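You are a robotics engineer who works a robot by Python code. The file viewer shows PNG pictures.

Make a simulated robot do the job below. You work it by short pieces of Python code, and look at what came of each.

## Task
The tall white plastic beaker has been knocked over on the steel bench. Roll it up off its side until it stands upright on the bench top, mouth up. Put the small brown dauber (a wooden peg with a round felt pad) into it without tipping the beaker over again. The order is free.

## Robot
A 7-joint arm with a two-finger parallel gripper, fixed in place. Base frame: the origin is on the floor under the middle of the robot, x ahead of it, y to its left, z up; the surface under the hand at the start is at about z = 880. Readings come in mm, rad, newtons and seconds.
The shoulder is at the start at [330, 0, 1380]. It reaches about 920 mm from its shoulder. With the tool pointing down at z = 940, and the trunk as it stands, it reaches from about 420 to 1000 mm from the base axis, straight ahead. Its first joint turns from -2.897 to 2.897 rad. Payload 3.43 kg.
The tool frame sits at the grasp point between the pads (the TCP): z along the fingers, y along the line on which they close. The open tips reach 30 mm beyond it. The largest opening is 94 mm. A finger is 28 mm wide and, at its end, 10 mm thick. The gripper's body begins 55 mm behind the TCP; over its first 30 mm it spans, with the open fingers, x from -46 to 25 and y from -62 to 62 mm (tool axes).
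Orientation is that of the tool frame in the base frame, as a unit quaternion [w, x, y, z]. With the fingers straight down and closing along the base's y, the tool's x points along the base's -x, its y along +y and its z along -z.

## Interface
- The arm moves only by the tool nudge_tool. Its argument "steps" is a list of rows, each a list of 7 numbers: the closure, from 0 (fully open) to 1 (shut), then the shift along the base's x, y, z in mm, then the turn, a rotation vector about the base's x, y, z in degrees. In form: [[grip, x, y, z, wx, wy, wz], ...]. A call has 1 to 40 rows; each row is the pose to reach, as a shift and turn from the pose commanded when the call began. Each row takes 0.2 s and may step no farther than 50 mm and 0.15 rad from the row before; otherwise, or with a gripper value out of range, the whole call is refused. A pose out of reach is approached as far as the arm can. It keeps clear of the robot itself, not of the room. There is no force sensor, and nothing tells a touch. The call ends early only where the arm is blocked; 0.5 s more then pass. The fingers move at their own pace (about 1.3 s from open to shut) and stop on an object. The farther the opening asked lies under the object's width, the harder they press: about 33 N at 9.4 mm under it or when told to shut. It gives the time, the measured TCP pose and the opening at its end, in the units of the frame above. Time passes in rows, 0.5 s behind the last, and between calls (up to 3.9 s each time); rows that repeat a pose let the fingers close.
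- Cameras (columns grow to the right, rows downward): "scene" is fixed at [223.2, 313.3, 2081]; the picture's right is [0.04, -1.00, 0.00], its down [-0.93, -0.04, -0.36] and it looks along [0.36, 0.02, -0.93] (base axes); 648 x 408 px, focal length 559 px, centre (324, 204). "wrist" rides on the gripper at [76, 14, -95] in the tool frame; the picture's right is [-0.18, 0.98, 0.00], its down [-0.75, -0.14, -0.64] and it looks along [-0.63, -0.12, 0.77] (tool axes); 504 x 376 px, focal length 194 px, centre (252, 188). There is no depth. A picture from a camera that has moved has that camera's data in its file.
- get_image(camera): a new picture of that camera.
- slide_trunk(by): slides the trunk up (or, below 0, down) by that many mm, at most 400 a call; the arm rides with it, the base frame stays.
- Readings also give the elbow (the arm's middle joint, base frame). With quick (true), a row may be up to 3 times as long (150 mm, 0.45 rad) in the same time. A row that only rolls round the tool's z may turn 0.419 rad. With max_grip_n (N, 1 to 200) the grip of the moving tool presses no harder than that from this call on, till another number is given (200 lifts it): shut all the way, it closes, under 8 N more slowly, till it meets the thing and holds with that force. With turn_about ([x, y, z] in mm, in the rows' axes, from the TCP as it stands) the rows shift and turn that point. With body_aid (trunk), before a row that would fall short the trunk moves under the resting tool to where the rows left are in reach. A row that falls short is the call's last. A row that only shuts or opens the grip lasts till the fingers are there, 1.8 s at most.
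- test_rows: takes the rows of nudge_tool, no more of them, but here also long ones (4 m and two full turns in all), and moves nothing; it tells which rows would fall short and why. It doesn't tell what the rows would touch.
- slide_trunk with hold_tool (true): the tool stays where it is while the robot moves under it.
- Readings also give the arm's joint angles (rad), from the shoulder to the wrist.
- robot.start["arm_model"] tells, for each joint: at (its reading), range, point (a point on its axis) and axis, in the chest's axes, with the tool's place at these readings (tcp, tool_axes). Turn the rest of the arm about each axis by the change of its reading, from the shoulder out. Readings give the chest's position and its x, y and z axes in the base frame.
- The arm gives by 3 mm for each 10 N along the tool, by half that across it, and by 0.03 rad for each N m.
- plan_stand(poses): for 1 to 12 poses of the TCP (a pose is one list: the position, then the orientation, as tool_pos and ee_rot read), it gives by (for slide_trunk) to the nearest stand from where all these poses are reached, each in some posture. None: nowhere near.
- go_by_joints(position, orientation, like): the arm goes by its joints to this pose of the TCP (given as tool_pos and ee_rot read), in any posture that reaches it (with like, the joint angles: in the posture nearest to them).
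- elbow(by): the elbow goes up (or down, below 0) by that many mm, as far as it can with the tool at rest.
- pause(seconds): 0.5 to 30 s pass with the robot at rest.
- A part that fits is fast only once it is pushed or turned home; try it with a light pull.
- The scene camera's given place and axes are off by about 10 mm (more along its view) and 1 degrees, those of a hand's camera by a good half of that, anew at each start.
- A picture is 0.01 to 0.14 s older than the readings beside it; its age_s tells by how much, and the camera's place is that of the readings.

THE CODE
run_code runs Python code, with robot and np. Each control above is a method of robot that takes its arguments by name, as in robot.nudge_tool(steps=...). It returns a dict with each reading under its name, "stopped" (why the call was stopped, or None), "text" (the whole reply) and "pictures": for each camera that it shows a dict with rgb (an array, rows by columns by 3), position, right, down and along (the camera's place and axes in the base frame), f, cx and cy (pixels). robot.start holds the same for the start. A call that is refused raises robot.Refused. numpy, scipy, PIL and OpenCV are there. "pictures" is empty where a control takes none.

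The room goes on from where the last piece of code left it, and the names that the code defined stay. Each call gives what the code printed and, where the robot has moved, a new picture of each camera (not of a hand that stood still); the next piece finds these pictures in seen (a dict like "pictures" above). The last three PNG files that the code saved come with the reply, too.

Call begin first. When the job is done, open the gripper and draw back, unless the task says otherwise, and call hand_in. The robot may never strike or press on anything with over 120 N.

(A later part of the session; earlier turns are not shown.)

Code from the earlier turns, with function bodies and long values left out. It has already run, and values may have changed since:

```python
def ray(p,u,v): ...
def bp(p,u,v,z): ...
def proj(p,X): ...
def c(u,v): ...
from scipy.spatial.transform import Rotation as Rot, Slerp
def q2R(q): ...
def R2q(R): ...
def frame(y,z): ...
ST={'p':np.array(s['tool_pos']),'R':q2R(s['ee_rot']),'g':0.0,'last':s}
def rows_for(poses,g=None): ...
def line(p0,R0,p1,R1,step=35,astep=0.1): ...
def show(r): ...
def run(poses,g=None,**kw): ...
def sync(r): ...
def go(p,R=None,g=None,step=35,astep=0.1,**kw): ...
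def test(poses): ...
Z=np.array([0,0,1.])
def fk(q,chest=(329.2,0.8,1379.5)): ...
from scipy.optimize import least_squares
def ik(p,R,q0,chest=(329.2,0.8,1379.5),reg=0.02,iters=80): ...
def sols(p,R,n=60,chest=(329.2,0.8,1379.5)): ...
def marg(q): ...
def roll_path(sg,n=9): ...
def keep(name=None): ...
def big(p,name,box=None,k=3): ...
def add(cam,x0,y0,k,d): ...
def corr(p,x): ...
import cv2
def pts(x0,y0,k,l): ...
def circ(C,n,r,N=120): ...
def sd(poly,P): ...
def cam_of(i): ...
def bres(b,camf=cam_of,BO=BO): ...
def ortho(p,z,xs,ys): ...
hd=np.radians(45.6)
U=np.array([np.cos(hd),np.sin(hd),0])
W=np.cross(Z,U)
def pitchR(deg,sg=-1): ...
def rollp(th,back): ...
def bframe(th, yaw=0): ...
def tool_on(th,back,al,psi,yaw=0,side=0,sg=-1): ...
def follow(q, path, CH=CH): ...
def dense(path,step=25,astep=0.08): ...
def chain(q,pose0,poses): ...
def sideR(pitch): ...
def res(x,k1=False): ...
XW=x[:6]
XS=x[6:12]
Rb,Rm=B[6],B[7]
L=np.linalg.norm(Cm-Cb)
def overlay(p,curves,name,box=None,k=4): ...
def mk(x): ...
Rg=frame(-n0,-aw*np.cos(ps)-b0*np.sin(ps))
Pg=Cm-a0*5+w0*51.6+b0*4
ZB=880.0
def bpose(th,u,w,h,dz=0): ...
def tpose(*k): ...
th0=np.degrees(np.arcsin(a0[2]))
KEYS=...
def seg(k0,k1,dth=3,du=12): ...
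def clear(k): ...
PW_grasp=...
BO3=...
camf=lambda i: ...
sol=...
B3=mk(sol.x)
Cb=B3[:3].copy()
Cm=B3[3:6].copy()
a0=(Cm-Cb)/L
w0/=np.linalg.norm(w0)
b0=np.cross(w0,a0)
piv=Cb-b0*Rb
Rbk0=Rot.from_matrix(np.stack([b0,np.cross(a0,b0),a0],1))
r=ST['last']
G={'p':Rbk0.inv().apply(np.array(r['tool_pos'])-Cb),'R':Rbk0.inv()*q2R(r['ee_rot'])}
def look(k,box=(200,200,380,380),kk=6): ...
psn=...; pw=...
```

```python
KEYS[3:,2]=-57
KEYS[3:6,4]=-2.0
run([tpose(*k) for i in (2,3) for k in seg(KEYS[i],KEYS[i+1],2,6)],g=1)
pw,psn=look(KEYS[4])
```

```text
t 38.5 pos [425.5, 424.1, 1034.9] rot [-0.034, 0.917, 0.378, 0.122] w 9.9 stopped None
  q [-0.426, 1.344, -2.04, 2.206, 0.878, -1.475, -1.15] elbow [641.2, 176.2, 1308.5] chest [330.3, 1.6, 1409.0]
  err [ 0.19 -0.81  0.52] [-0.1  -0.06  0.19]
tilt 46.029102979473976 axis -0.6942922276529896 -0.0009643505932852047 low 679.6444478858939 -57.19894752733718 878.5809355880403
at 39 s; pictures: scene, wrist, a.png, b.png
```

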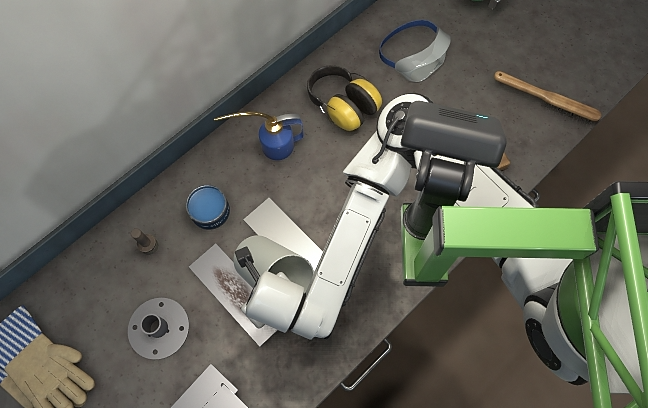

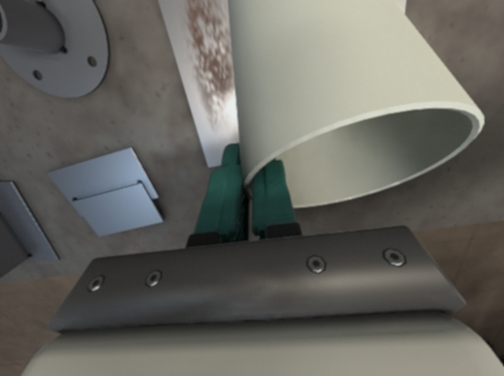

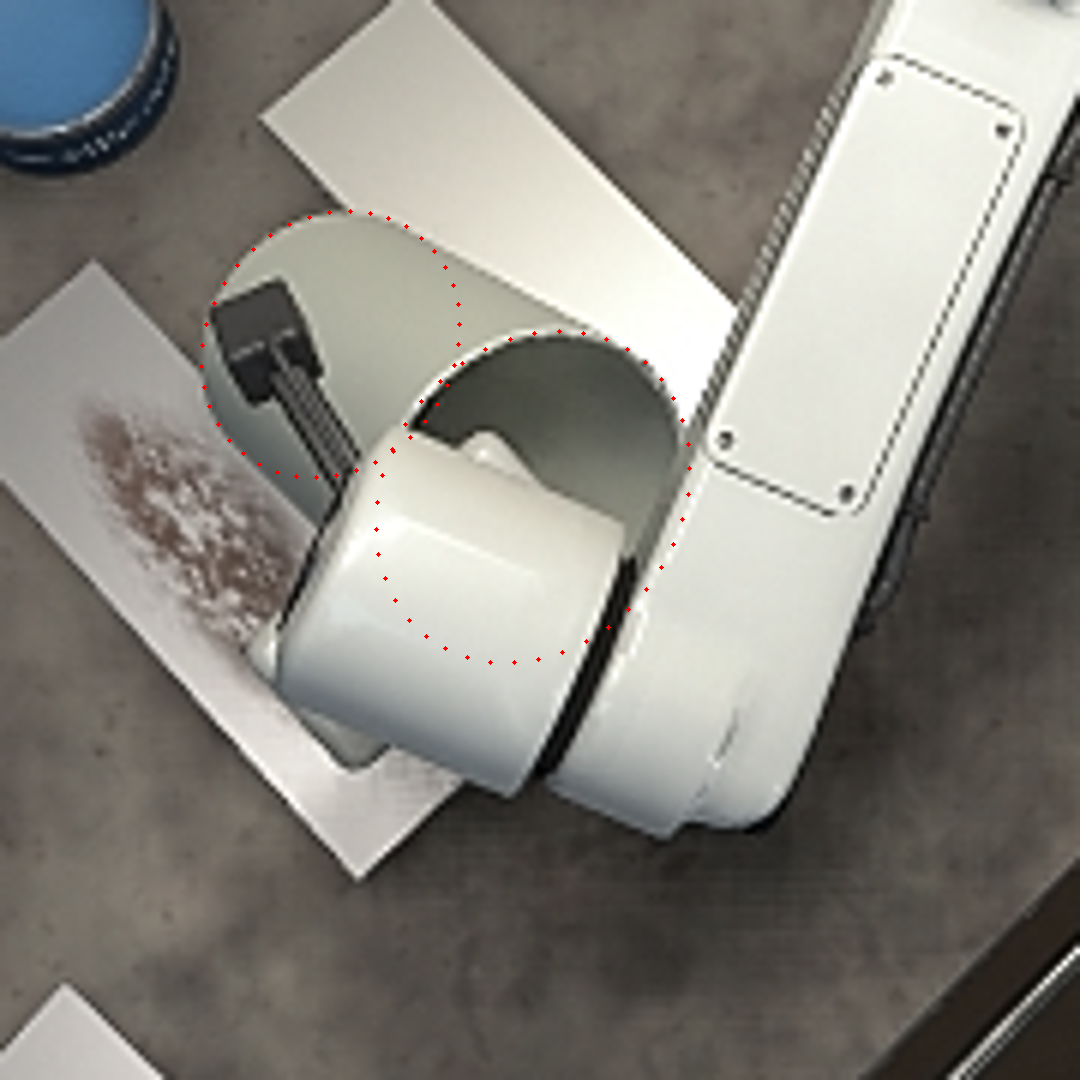

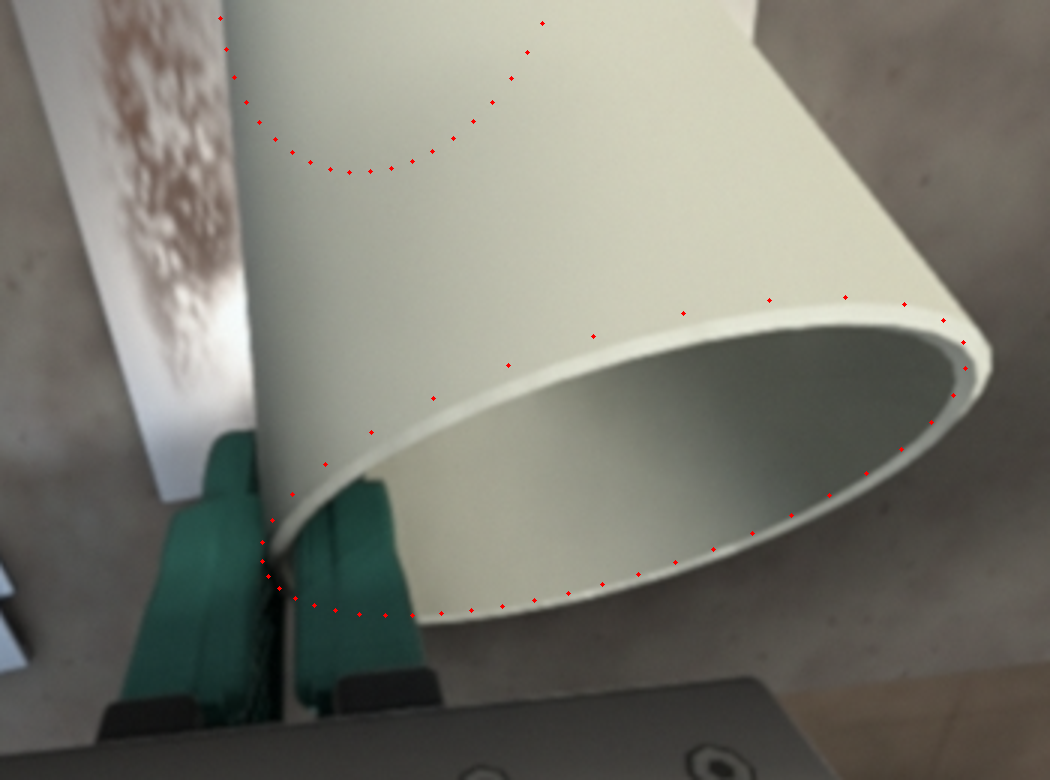

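```python
def rimpos(p):
    g=cv2.cvtColor(p['rgb'],cv2.COLOR_RGB2GRAY).astype(float)
    out=[]
    for u in (340,380,420):
        col=g[90:150,u-2:u+3].mean(1);d=-np.diff(col);i=np.argmax(d);wgt=np.clip(d[i-2:i+3],0,None);out.append(90+(np.arange(i-2,i+3)@wgt)/wgt.sum())
    for v in (30,60):
        row=g[v-1:v+2,380:480].mean(0);d=-np.diff(row);i=np.argmax(d);wgt=np.clip(d[i-2:i+3],0,None);out.append(380+(np.arange(i-2,i+3)@wgt)/wgt.sum())
    return np.array(out)
print(rimpos(PW_grasp),rimpos(pw))
for dz in (-3,-4):
    k=KEYS[4].copy();k[4]=dz
    run([tpose(*k)]*2,g=1)
    p=robot.get_image(camera='wrist')['pictures']['wrist'];print(dz,rimpos(p),p['position'],np.degrees(np.arcsin(p['along'][2])))
```

```text
[126.52 115.55 109.24 416.4  439.93] [125.84 114.82 108.38 416.7  440.13]
t 39.1 pos [426.0, 424.3, 1034.6] rot [-0.033, 0.917, 0.379, 0.123] w 9.9 stopped None
  q [-0.428, 1.344, -2.04, 2.204, 0.878, -1.477, -1.15] elbow [643.1, 178.7, 1312.6] chest [330.2, 1.5, 1409.1]
  err [ 0.69 -0.61  1.22] [-0.17 -0.21  0.28]
-3 [125.81 114.76 108.29 416.72 440.16] [ 469.5  452.4 1147.3] -64.59528610088094
t 39.6 pos [425.3, 424.2, 1034.7] rot [-0.033, 0.916, 0.38, 0.124] w 9.9 stopped None
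  q [-0.431, 1.353, -2.049, 2.206, 0.874, -1.468, -1.14] elbow [641.0, 180.8, 1312.0] chest [330.2, 1.5, 1409.2]
  err [-0.01 -0.71  2.32] [-0.14 -0.33  0.42]
-4 [125.81 114.73 108.24 416.81 440.21] [ 469.5  450.7 1146.6] -64.80981810781607
at 40 s; pictures: scene, wrist
```

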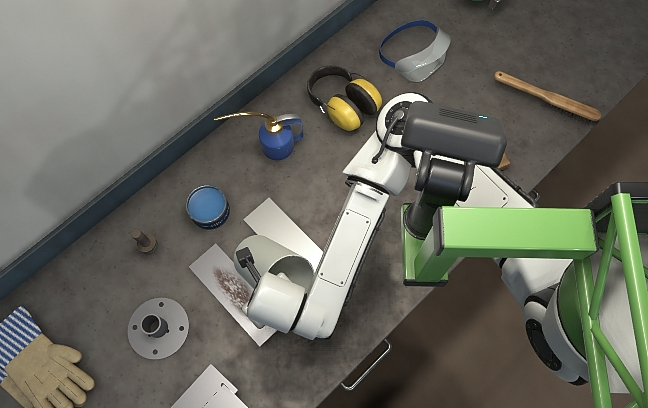

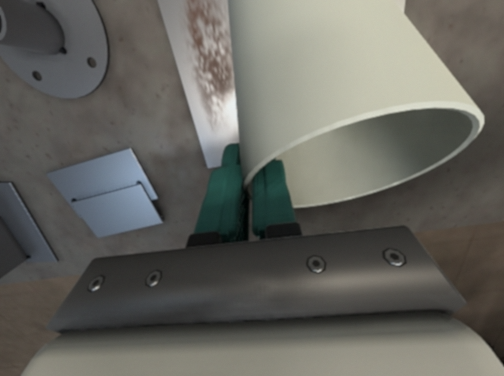

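```python
KEYS[4,4]=-3;KEYS[5,4]=-3;KEYS[6,4]=-2.5;KEYS[7,4]=-2
run([tpose(*k) for k in seg(KEYS[4],KEYS[5],2,7)],g=1)
p=robot.get_image(camera='wrist')['pictures']['wrist'];print(rimpos(p))
if ST['last']['stopped'] is None:
    run([tpose(*k) for i in (5,6) for k in seg(KEYS[i],KEYS[i+1],2,6)],g=1)
    pw,psn=look(KEYS[7],(220,220,400,400));print(rimpos(pw))
```

```text
t 44.1 pos [345.5, 343.7, 1036.5] rot [-0.025, 0.92, 0.377, 0.106] w 9.9 stopped None
  q [-0.48, 1.269, -2.119, 2.443, 0.813, -1.642, -0.88] elbow [626.0, 189.6, 1281.8] chest [330.3, 1.6, 1409.1]
  err [0.29 0.6  0.47] [-0.3  -0.12 -0.1 ]
[125.8  114.74 108.12 416.93 440.62]
t 47.2 pos [359.5, 357.5, 1054.4] rot [0.068, 0.915, 0.382, -0.111] w 9.9 stopped None
  q [-0.393, 1.279, -1.855, 2.244, 1.426, -1.494, -1.262] elbow [642.2, 167.2, 1294.8] chest [329.6, 0.4, 1410.5]
  err [ 0.17 -0.03  1.41] [-0.38 -0.02  0.28]
tilt 75.25672431394193 axis -0.254463991759156 0.0035283692007605596 low 499.5582174193453 -57.2726201896896 879.6905996662935
[126.3  115.12 108.65 417.13 440.35]
at 47 s; pictures: scene, wrist, a.png, b.png
```

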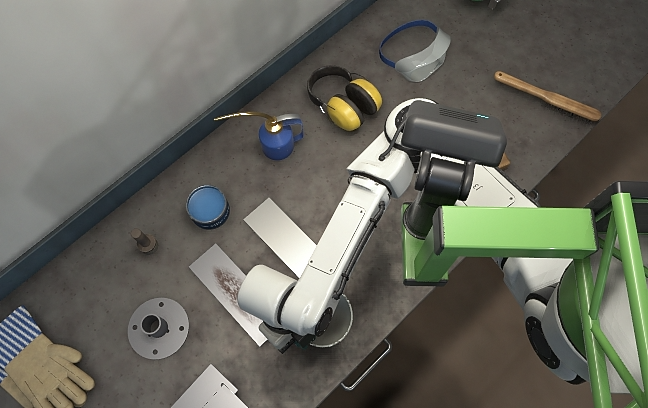

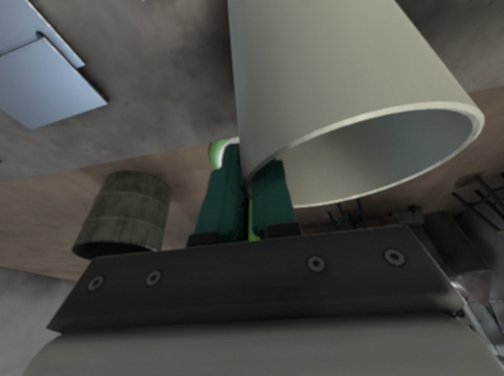

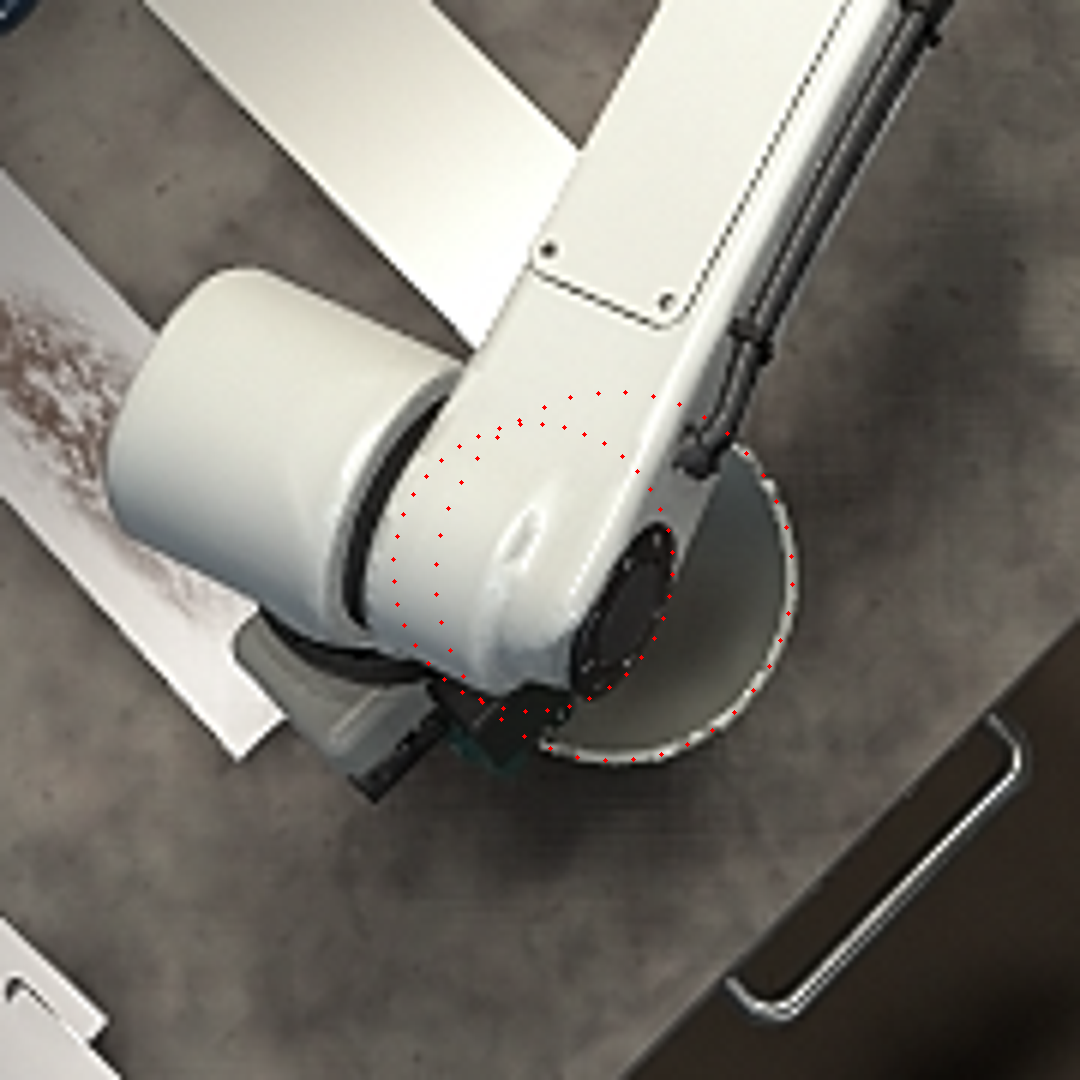

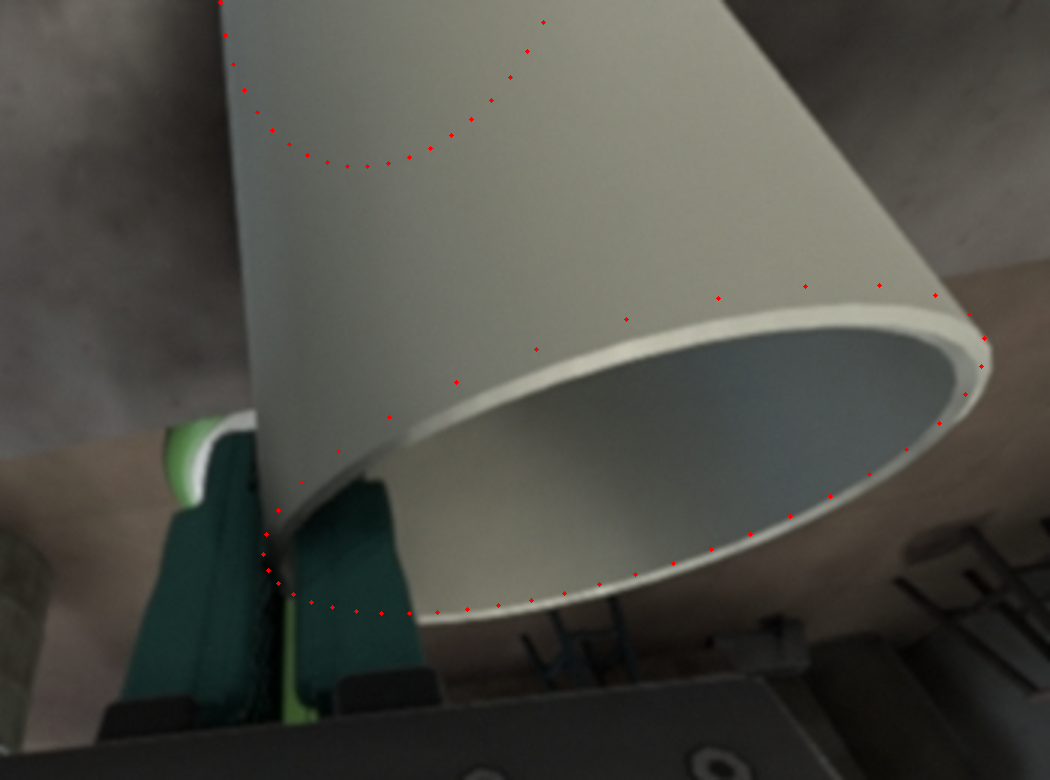

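```python
KEYS[8,4]=-1.5
run([tpose(*k) for k in seg(KEYS[7],KEYS[8],1.5,4)],g=1)
pw,psn=look(KEYS[8],(220,220,400,400));print(rimpos(pw))
Cf=U*516+W*-57;print(Cf)
for zz in (1150,1180,1210):
    test([(ST['p']+Z*60+U*30,ST['R']),(Cf+Z*zz,sideR(90)),(Cf+Z*1000,sideR(90))])
```

```text
t 49.6 pos [369.2, 365.0, 1047.8] rot [0.116, 0.891, 0.374, -0.228] w 9.9 stopped None
  q [-0.398, 1.229, -1.777, 2.04, 1.693, -1.534, -1.471] elbow [636.4, 168.6, 1279.3] chest [329.6, 0.2, 1410.5]
  err [ 2.13 -0.43  2.05] [-0.09 -0.03  0.24]
tilt 89.90262464586746 axis 0.0008562060629890859 0.0014680866671641936 low 542.9991183968466 -15.869571027530204 880.5363533660285
[125.79 114.52 108.44 416.68 440.14]
[401.75 328.79   0.  ]
every row is in reach
every row is in reach
every row is in reach
at 50 s; pictures: scene, wrist, a.png, b.png
```

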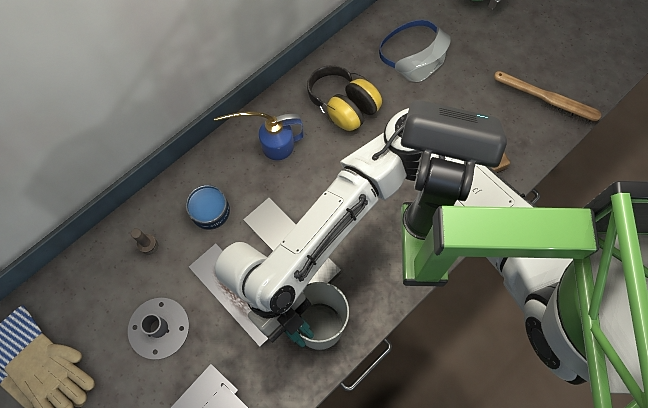

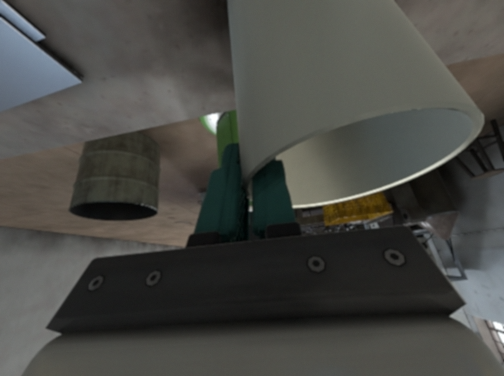

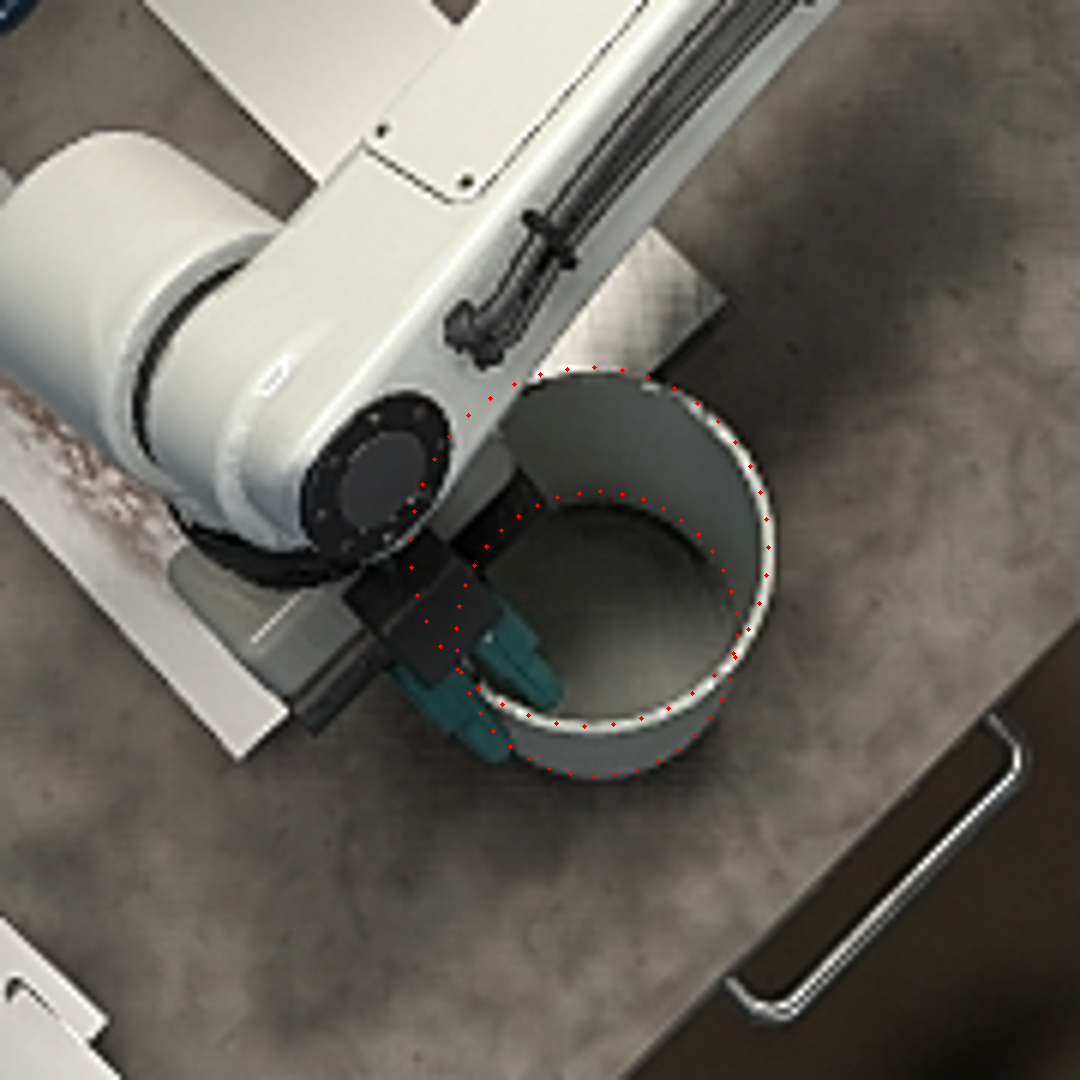

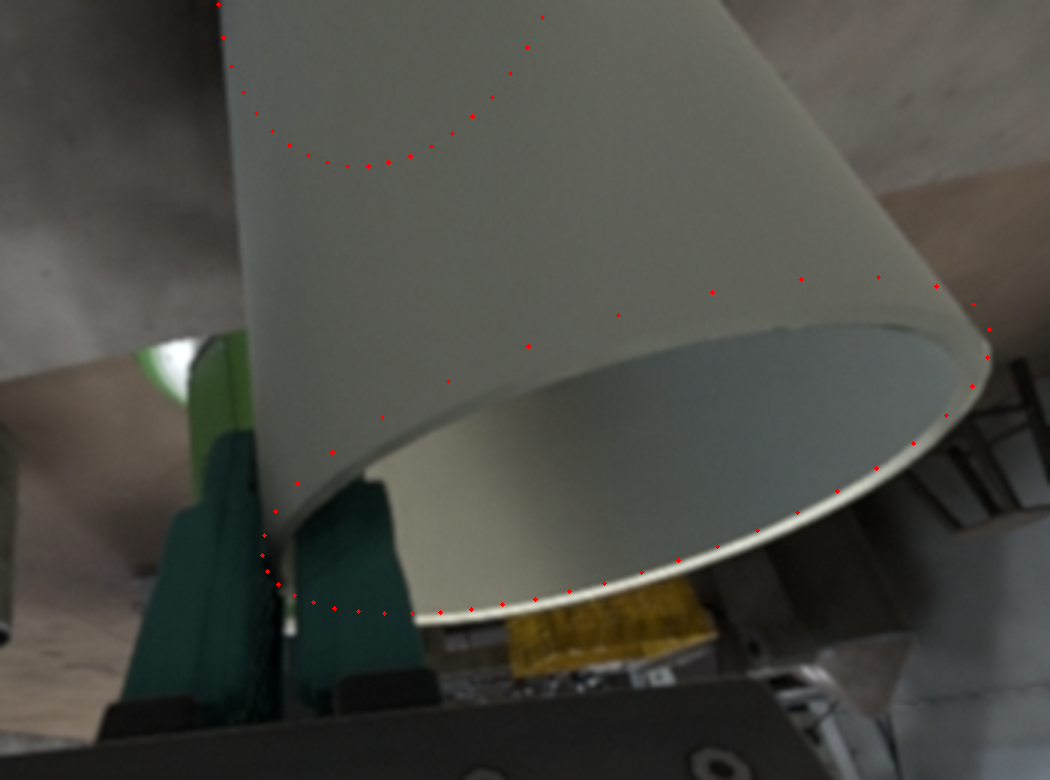

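```python
P,R=ST['p'],ST['R']
run([(P+Z*0.7,R,1),(P+Z*0.7,R,0.88),(P+Z*0.7,R,0.84),(P+Z*0.7,R,0.78),(P+Z*0.7,R,0.70),(P+Z*0.7,R,0.70)])
r=ST['last']
if r['gripper_width']>22:
    go(P+Z*75,R,g=0.70,step=10)
psn=robot.get_image(camera='scene')['pictures']['scene']
overlay(corr(psn,XS),[circ(Cf+Z*880,Z,Rb,40),circ(Cf+Z*(880+L),Z,Rm,40)],'a.png',(220,220,400,400),6)
```

```text
t 51.7 pos [367.1, 365.3, 1047.2] rot [0.116, 0.891, 0.374, -0.23] w 27.9 stopped None
  q [-0.401, 1.229, -1.773, 2.039, 1.695, -1.536, -1.471] elbow [635.7, 168.2, 1278.9] chest [329.6, 0.3, 1410.5]
  err [ 0.03 -0.13  0.75] [-0.18  0.18  0.21]
t 53.7 pos [367.7, 364.8, 1122.4] rot [0.116, 0.891, 0.374, -0.229] w 27.9 stopped None
  q [-0.396, 1.325, -1.635, 2.122, 1.845, -1.597, -1.393] elbow [648.0, 170.7, 1316.6] chest [330.5, 0.4, 1409.1]
  err [ 0.63 -0.63  1.65] [-0.14  0.08  0.23]
at 54 s; pictures: scene, wrist, a.png
```

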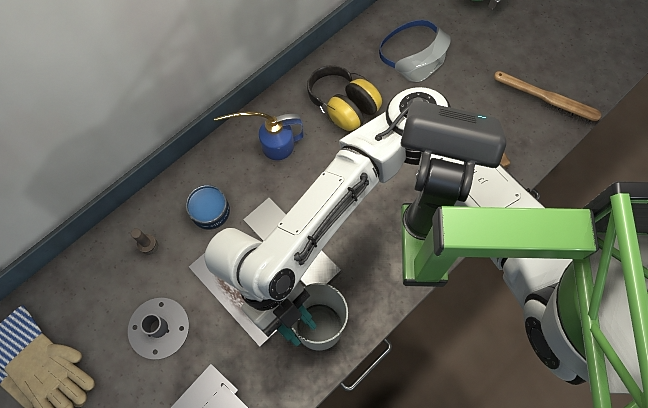

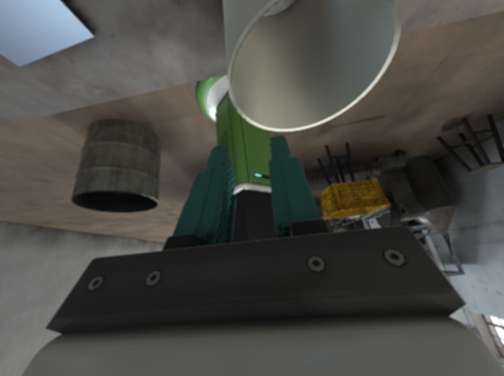

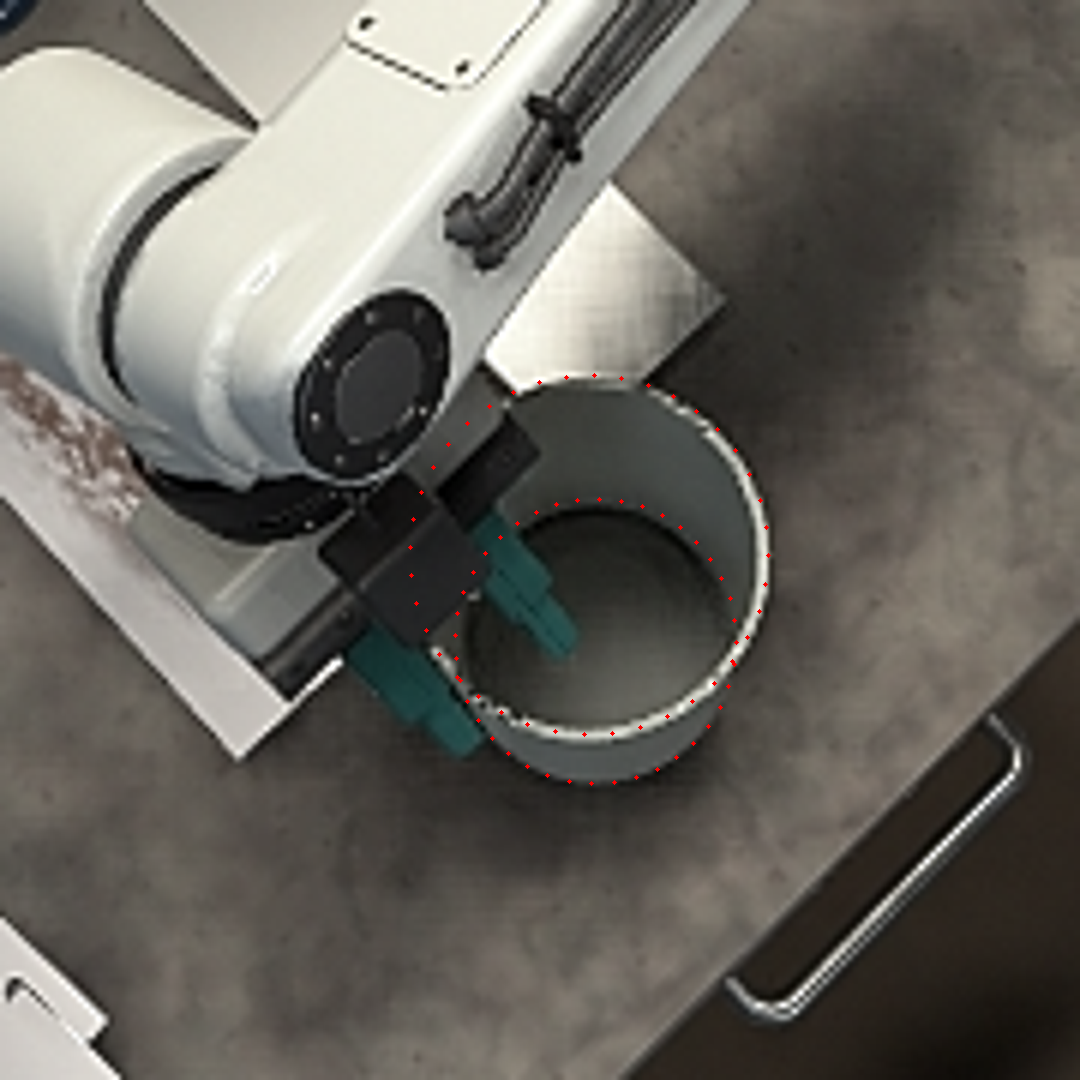

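```python
D=np.array([570.7,715.7,979.]);Rr=np.array([D[0]-330,D[1],0]);Rr/=np.linalg.norm(Rr);Tt=np.cross(Z,Rr)
def dR(tau):
    t=np.radians(tau);return frame(-Tt,Rr*np.sin(t)-Z*np.cos(t))
way=[((400,400,1150),sideR(105)),((520,600,1100),dR(18))]
r=test(way)
if 'would fall' not in r['text']:
    go(*way[0],g=0.5);go(*way[1],g=0.5)
    r=robot.slide_trunk(by=-170,hold_tool=True);show(r);print(r['text']);sync(r)
    for tau in (15,18,20,22):
        R=dR(tau);Pd=D+Z*10
        print(tau,end=' ');test([(Pd+Z*60-Rr*15,R),(Pd,R),(Pd+Z*50,R)])
```

```text
every row is in reach
t 54.6 pos [399.6, 398.4, 1150.7] rot [0.051, 0.913, 0.385, -0.12] w 47.4 stopped None
  q [-0.382, 1.421, -1.602, 2.178, 1.686, -1.583, -1.374] elbow [655.7, 172.8, 1351.0] chest [329.5, 0.5, 1408.6]
  err [-0.4 -1.6  0.7] [-0.02 -0.03  0.13]
t 56.8 pos [520.4, 597.8, 1101.7] rot [-0.09, 0.802, 0.577, 0.126] w 47.4 stopped None
  q [-0.548, 1.407, -1.756, 1.656, 1.114, -1.243, -2.086] elbow [621.7, 220.6, 1342.0] chest [329.5, 0.6, 1408.7]
  err [ 0.4 -2.2  1.7] [-0.2   0.    0.05]
t 59.9 pos [520.0, 599.2, 1102.5] rot [-0.089, 0.802, 0.577, 0.125] w 47.4 stopped None
  q [-0.538, 1.641, -1.532, 1.709, 1.382, -1.435, -2.126] elbow [629.4, 222.5, 1266.9] chest [330.9, -1.1, 1241.3]
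clock: 59.9
tool_pos: [520.0, 599.2, 1102.5]
ee_rot: [-0.089, 0.802, 0.577, 0.125]
gripper_width: 47.4
joint angles: [-0.538, 1.641, -1.532, 1.709, 1.382, -1.435, -2.126]
elbow: [629.4, 222.5, 1266.9]
trunk travel left (down, up): [-435.0, 175.0]
chest position: [330.9, -1.1, 1241.3]
chest axes: [[1.0, 0.0, -0.0001], [0.0, 1.0, -0.0001], [0.0001, 0.0001, 1.0]]
15 every row is in reach
18 every row is in reach
20 every row is in reach
22 every row is in reach
at 60 s; pictures: scene, wrist
```

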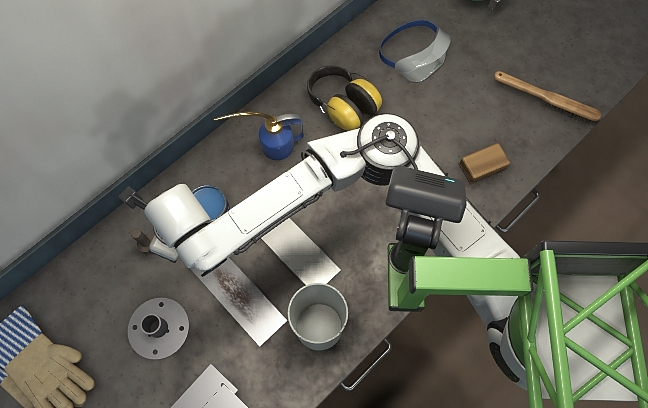

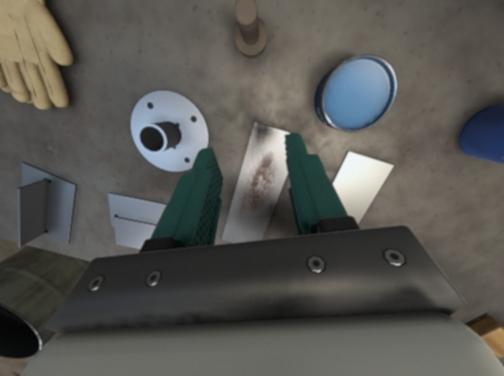

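```python
RD=dR(17);zt=RD.as_matrix()[:,2]
pA=seen['wrist']
go(D+Z*12-zt*60,RD,g=0.36,step=20)
p=robot.get_image(camera='wrist')['pictures']['wrist'];pB=p
def dcurves(D): return [circ(D,Z,10,16),circ(np.r_[D[:2],906.6],Z,20,24),circ(np.r_[D[:2],880],Z,18,24)]
overlay(corr(p,XW),dcurves(D),'a.png',(170,30,350,210),6)
overlay(corr(pA,XW),dcurves(D),'b.png',(200,0,300,80),8)
```

```text
t 62.2 pos [566.9, 698.4, 1048.0] rot [-0.086, 0.802, 0.578, 0.12] w 60.5 stopped None
  q [-0.843, 1.436, -1.358, 1.056, 1.176, -1.445, -2.519] elbow [548.6, 298.9, 1201.1] chest [329.3, 0.0, 1245.1]
  err [ 1.79 -0.67 -0.38] [-0.03 -0.04  0.14]
at 62 s; pictures: scene, wrist, a.png, b.png
```

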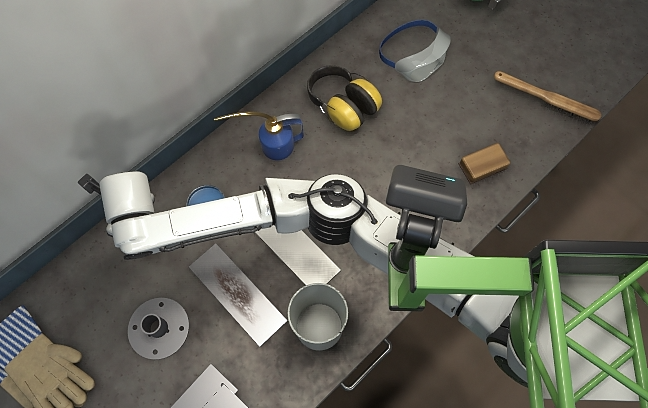

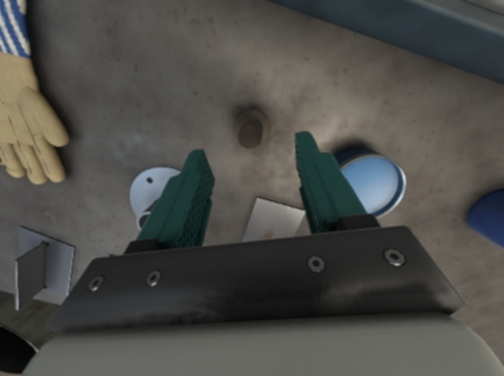

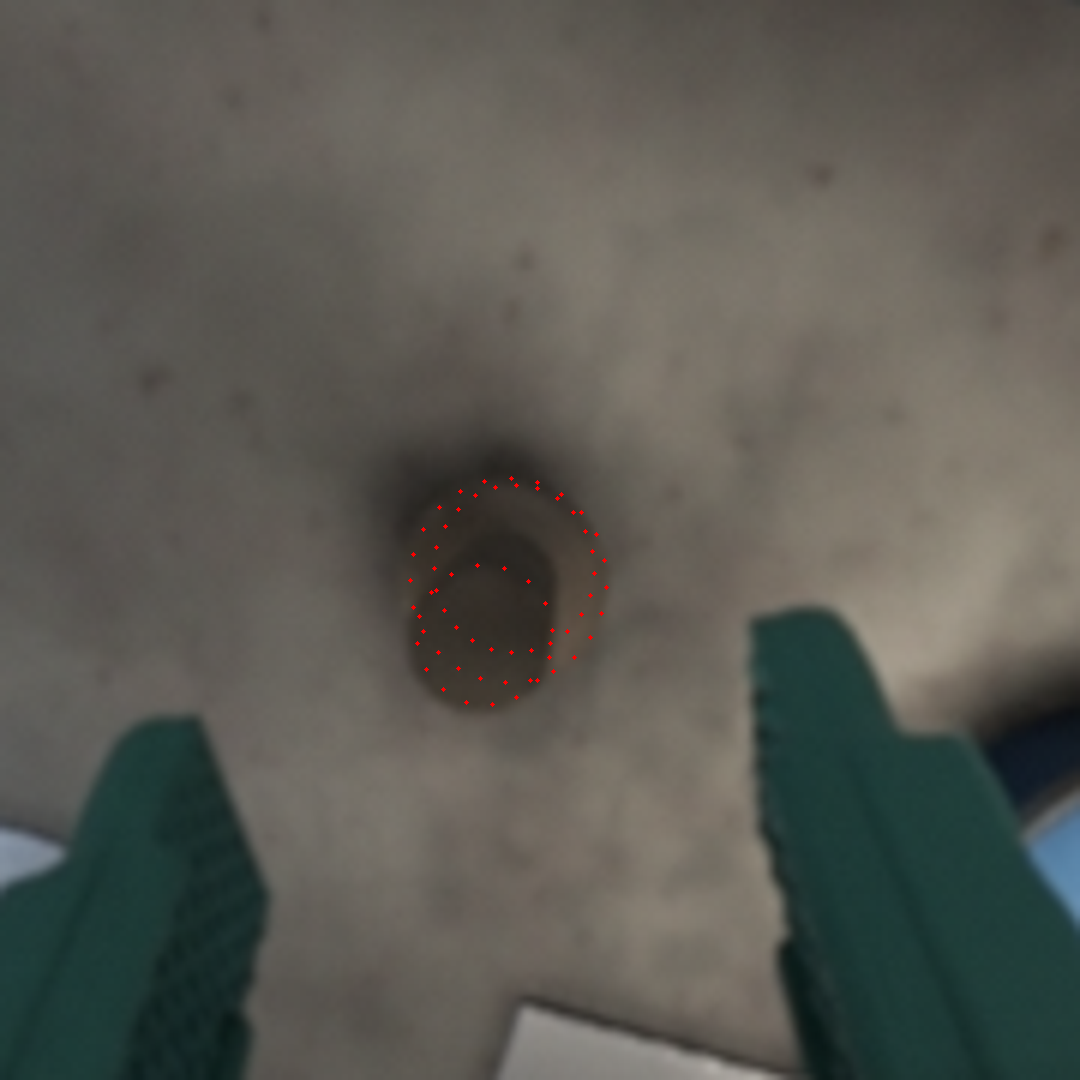

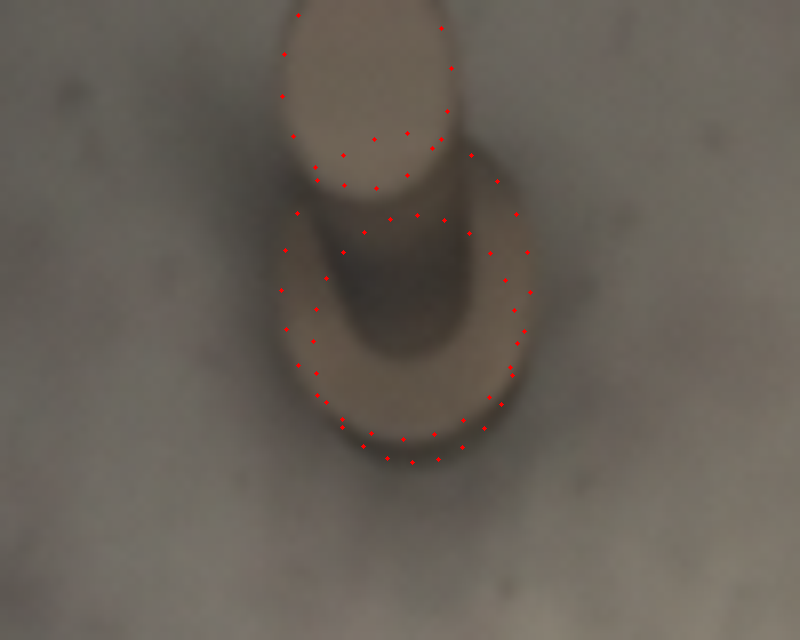

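```python
Pd=D-Z*9-zt*21-Rr*0.5
r=test([(Pd,RD)])
if 'would fall' not in r['text']:
    go(Pd,RD,g=0.45,step=10)
    p=robot.get_image(camera='wrist')['pictures']['wrist']
    overlay(corr(p,XW),dcurves(D)[:2],'a.png',(170,60,350,240),6)
```

```text
every row is in reach
t 63.9 pos [569.8, 710.0, 989.1] rot [-0.085, 0.802, 0.579, 0.123] w 51.9 stopped None
  q [-0.904, 1.372, -1.388, 0.916, 1.136, -1.34, -2.574] elbow [524.4, 309.0, 1179.3] chest [329.2, 0.1, 1245.1]
  err [ 1.22  0.59 -0.98] [ 0.07 -0.39  0.19]
at 64 s; pictures: scene, wrist, a.png
```

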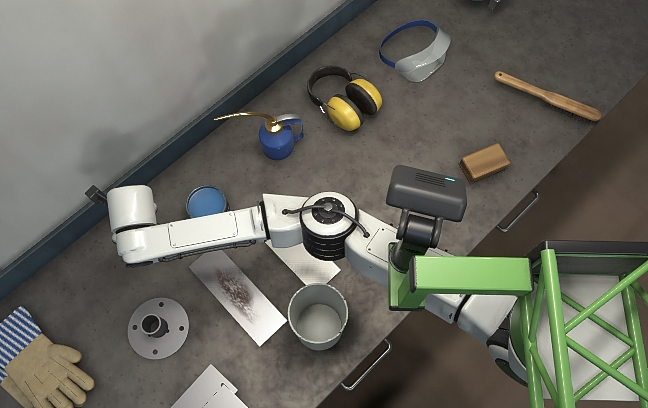

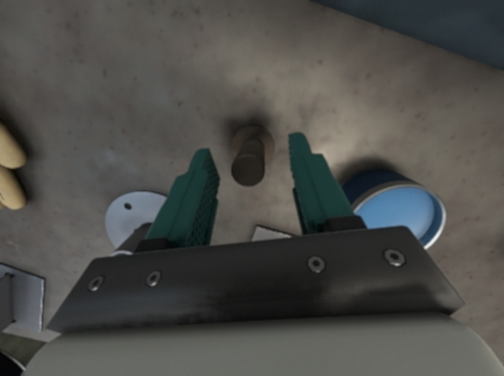

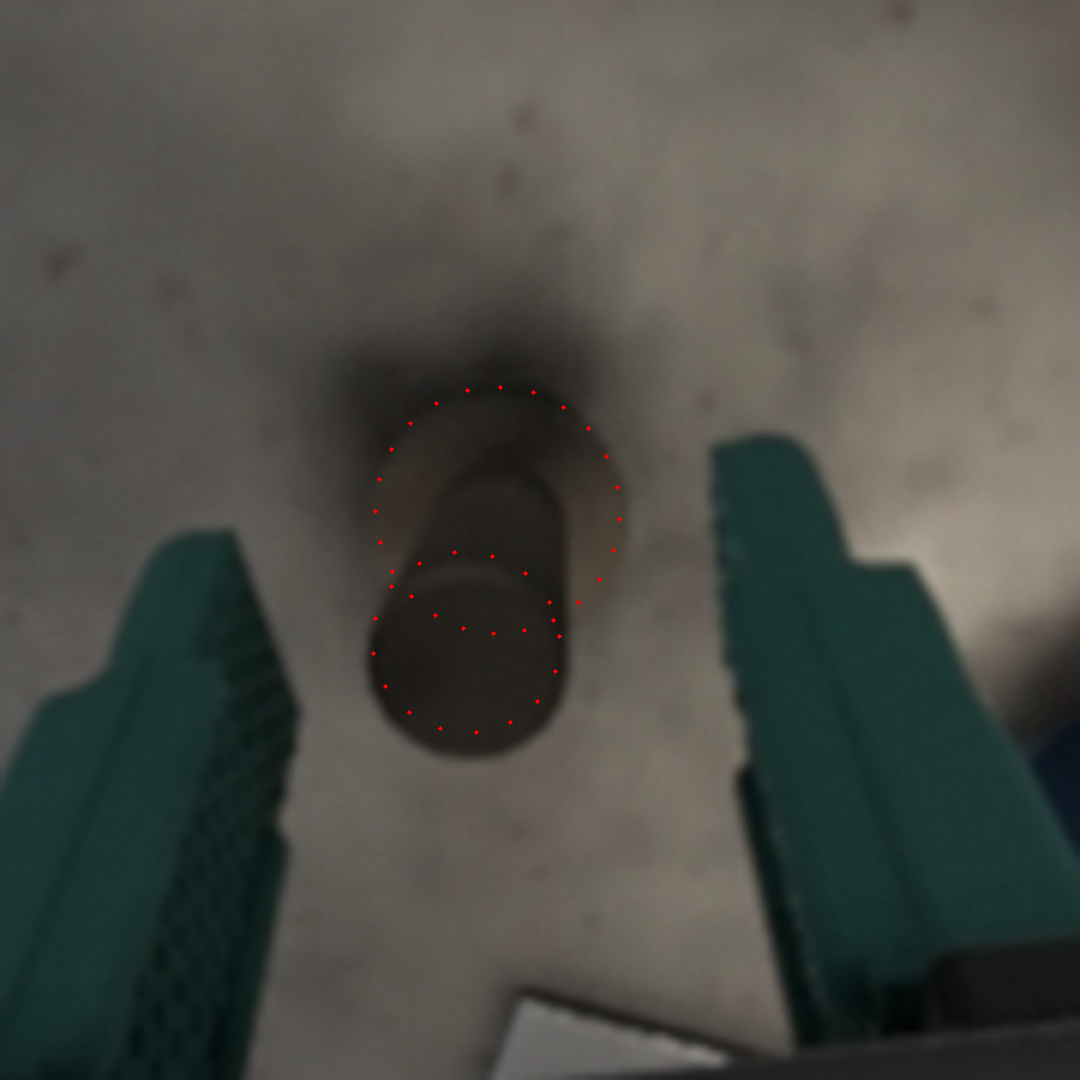

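```python
run([(Pd,RD,0.6),(Pd,RD,0.68),(Pd,RD,0.74),(Pd,RD,1),(Pd,RD,1),(Pd,RD,1)],max_grip_n=18)
p=robot.get_image(camera='wrist')['pictures']['wrist'];big(p,'a.png',(170,60,350,240),5)
if 15<ST['last']['gripper_width']<25:
    go(Pd+Z*50-Rr*8,RD,g=1,step=10)
    p=robot.get_image(camera='wrist')['pictures']['wrist'];big(p,'b.png',(170,60,350,240),5)
```

```text
t 66.5 pos [569.7, 709.2, 989.3] rot [-0.084, 0.803, 0.578, 0.121] w 21.2 stopped None
  q [-0.908, 1.372, -1.384, 0.911, 1.138, -1.344, -2.576] elbow [524.4, 309.0, 1179.3] chest [329.2, 0.1, 1245.1]
  err [ 1.12 -0.21 -0.78] [-0.15 -0.25  0.04]
t 68.1 pos [567.0, 702.5, 1039.1] rot [-0.084, 0.802, 0.578, 0.123] w 21.2 stopped None
  q [-0.866, 1.421, -1.346, 1.019, 1.148, -1.438, -2.534] elbow [537.9, 303.9, 1195.5] chest [329.2, 0.1, 1245.1]
  err [ 0.97  0.68 -0.98] [-0.01 -0.45  0.09]
at 68 s; pictures: scene, wrist, a.png, b.png
```

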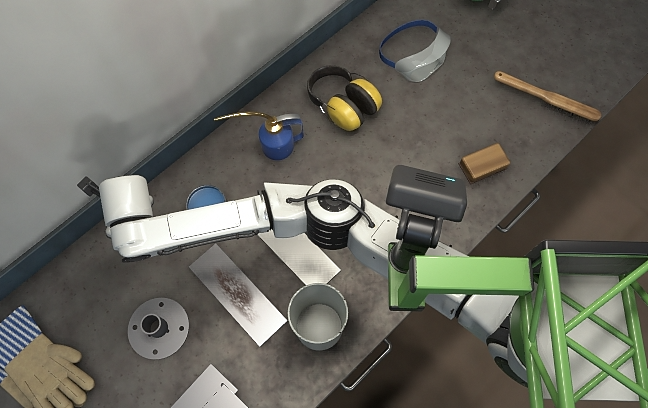

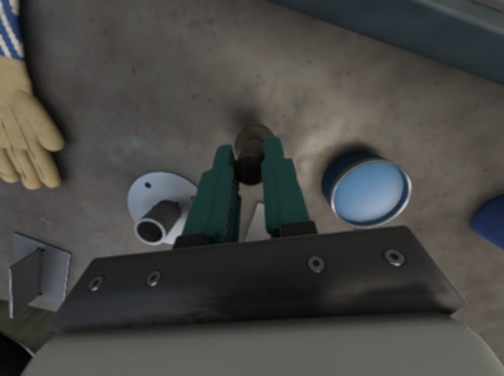

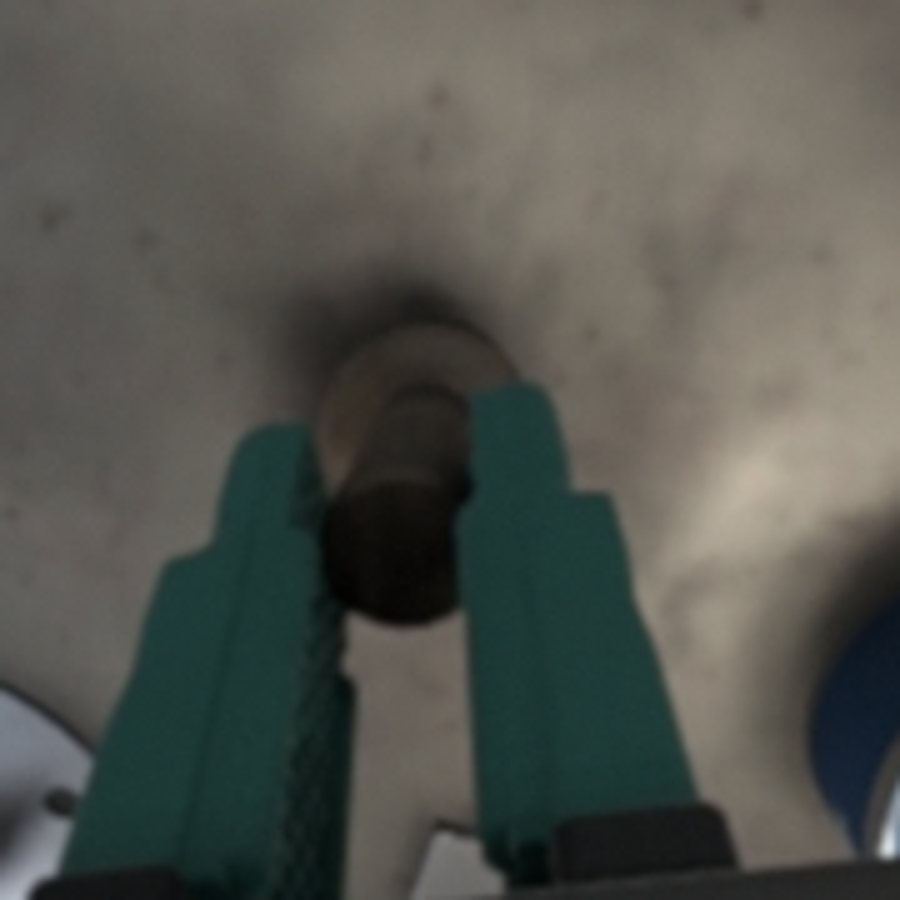

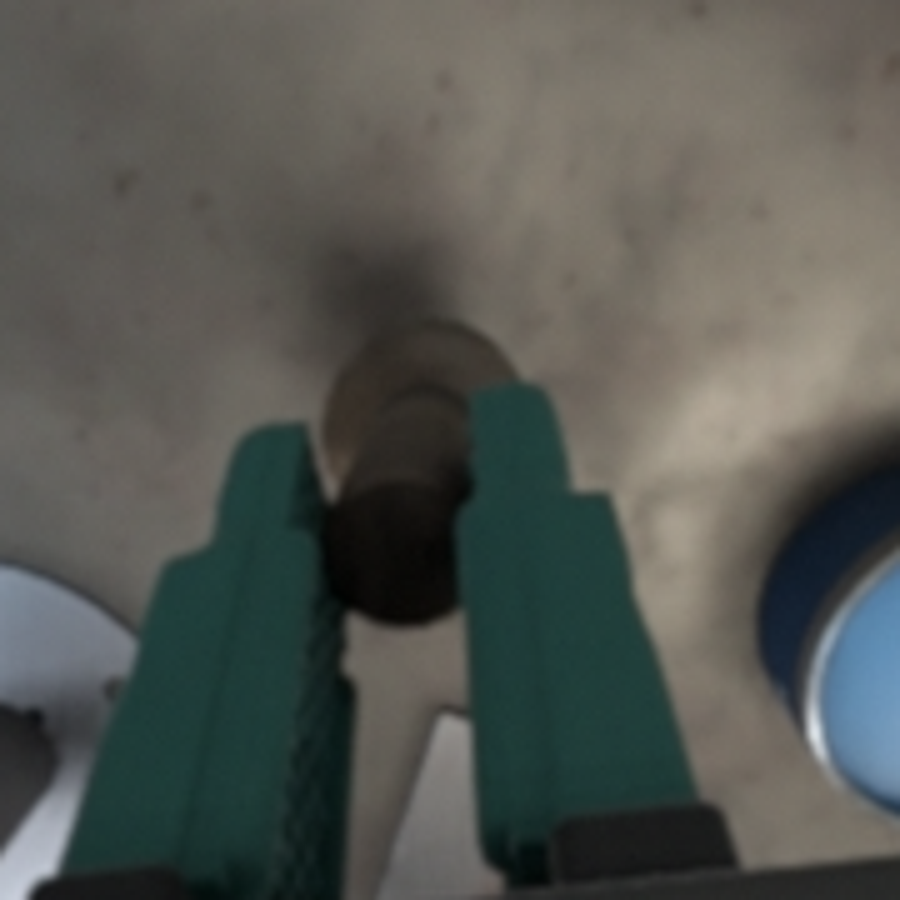

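```python
go((520,600,1130),dR(12),g=1,step=20)
r=robot.slide_trunk(by=float(ST['last']['trunk travel left (down, up)'][1]-4),hold_tool=True);show(r);sync(r)
RI=sideR(90);xt=RI.as_matrix()[:,0];print(xt)
PI=Cf+xt*8
way=[((470,470,1195),RI),(PI+Z*1195,RI),(PI+Z*1004,RI)]
r=test(way)
if 'would fall' not in r['text']:
    go(*way[0],g=1,step=22);go(*way[1],g=1,step=18)
    pw=robot.get_image(camera='wrist')['pictures']['wrist']
    overlay(corr(pw,XW),[circ(Cf+Z*884,Z,47,40),circ(Cf+Z*(880+L),Z,Rm,40)],'a.png',(150,20,370,240),5)
```

```text
t 70.1 pos [520.2, 599.6, 1130.1] rot [-0.063, 0.807, 0.58, 0.087] w 21.2 stopped None
  q [-0.632, 1.491, -1.264, 1.595, 1.318, -1.751, -2.227] elbow [603.6, 247.6, 1221.4] chest [331.1, 0.4, 1239.8]
  err [ 0.2 -0.4  0.1] [ 0.33 -0.07  0.  ]
t 73.0 pos [520.5, 599.8, 1127.8] rot [-0.062, 0.807, 0.581, 0.087] w 21.2 stopped None
  q [-0.599, 1.26, -1.466, 1.583, 1.093, -1.541, -2.244] elbow [603.4, 229.8, 1295.2] chest [330.1, 0.7, 1403.9]
[0.7  0.71 0.  ]
every row is in reach
t 75.0 pos [469.9, 469.8, 1196.2] rot [0.001, 0.922, 0.387, 0.0] w 21.2 stopped None
  q [-0.408, 1.442, -1.482, 2.042, 1.497, -1.709, -1.496] elbow [655.3, 180.5, 1359.1] chest [330.2, 0.8, 1403.8]
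  err [-0.1 -0.2  1.2] [-0.11 -0.04 -0.06]
t 77.2 pos [407.1, 333.8, 1195.0] rot [0.0, 0.922, 0.387, 0.0] w 21.2 stopped None
  q [-0.244, 1.499, -1.518, 2.552, 1.574, -1.658, -1.143] elbow [680.3, 128.7, 1372.1] chest [330.6, -0.7, 1395.7]
  err [-0.25 -0.7   0.  ] [-0.    0.   -0.06]
at 77 s; pictures: scene, wrist, a.png
```

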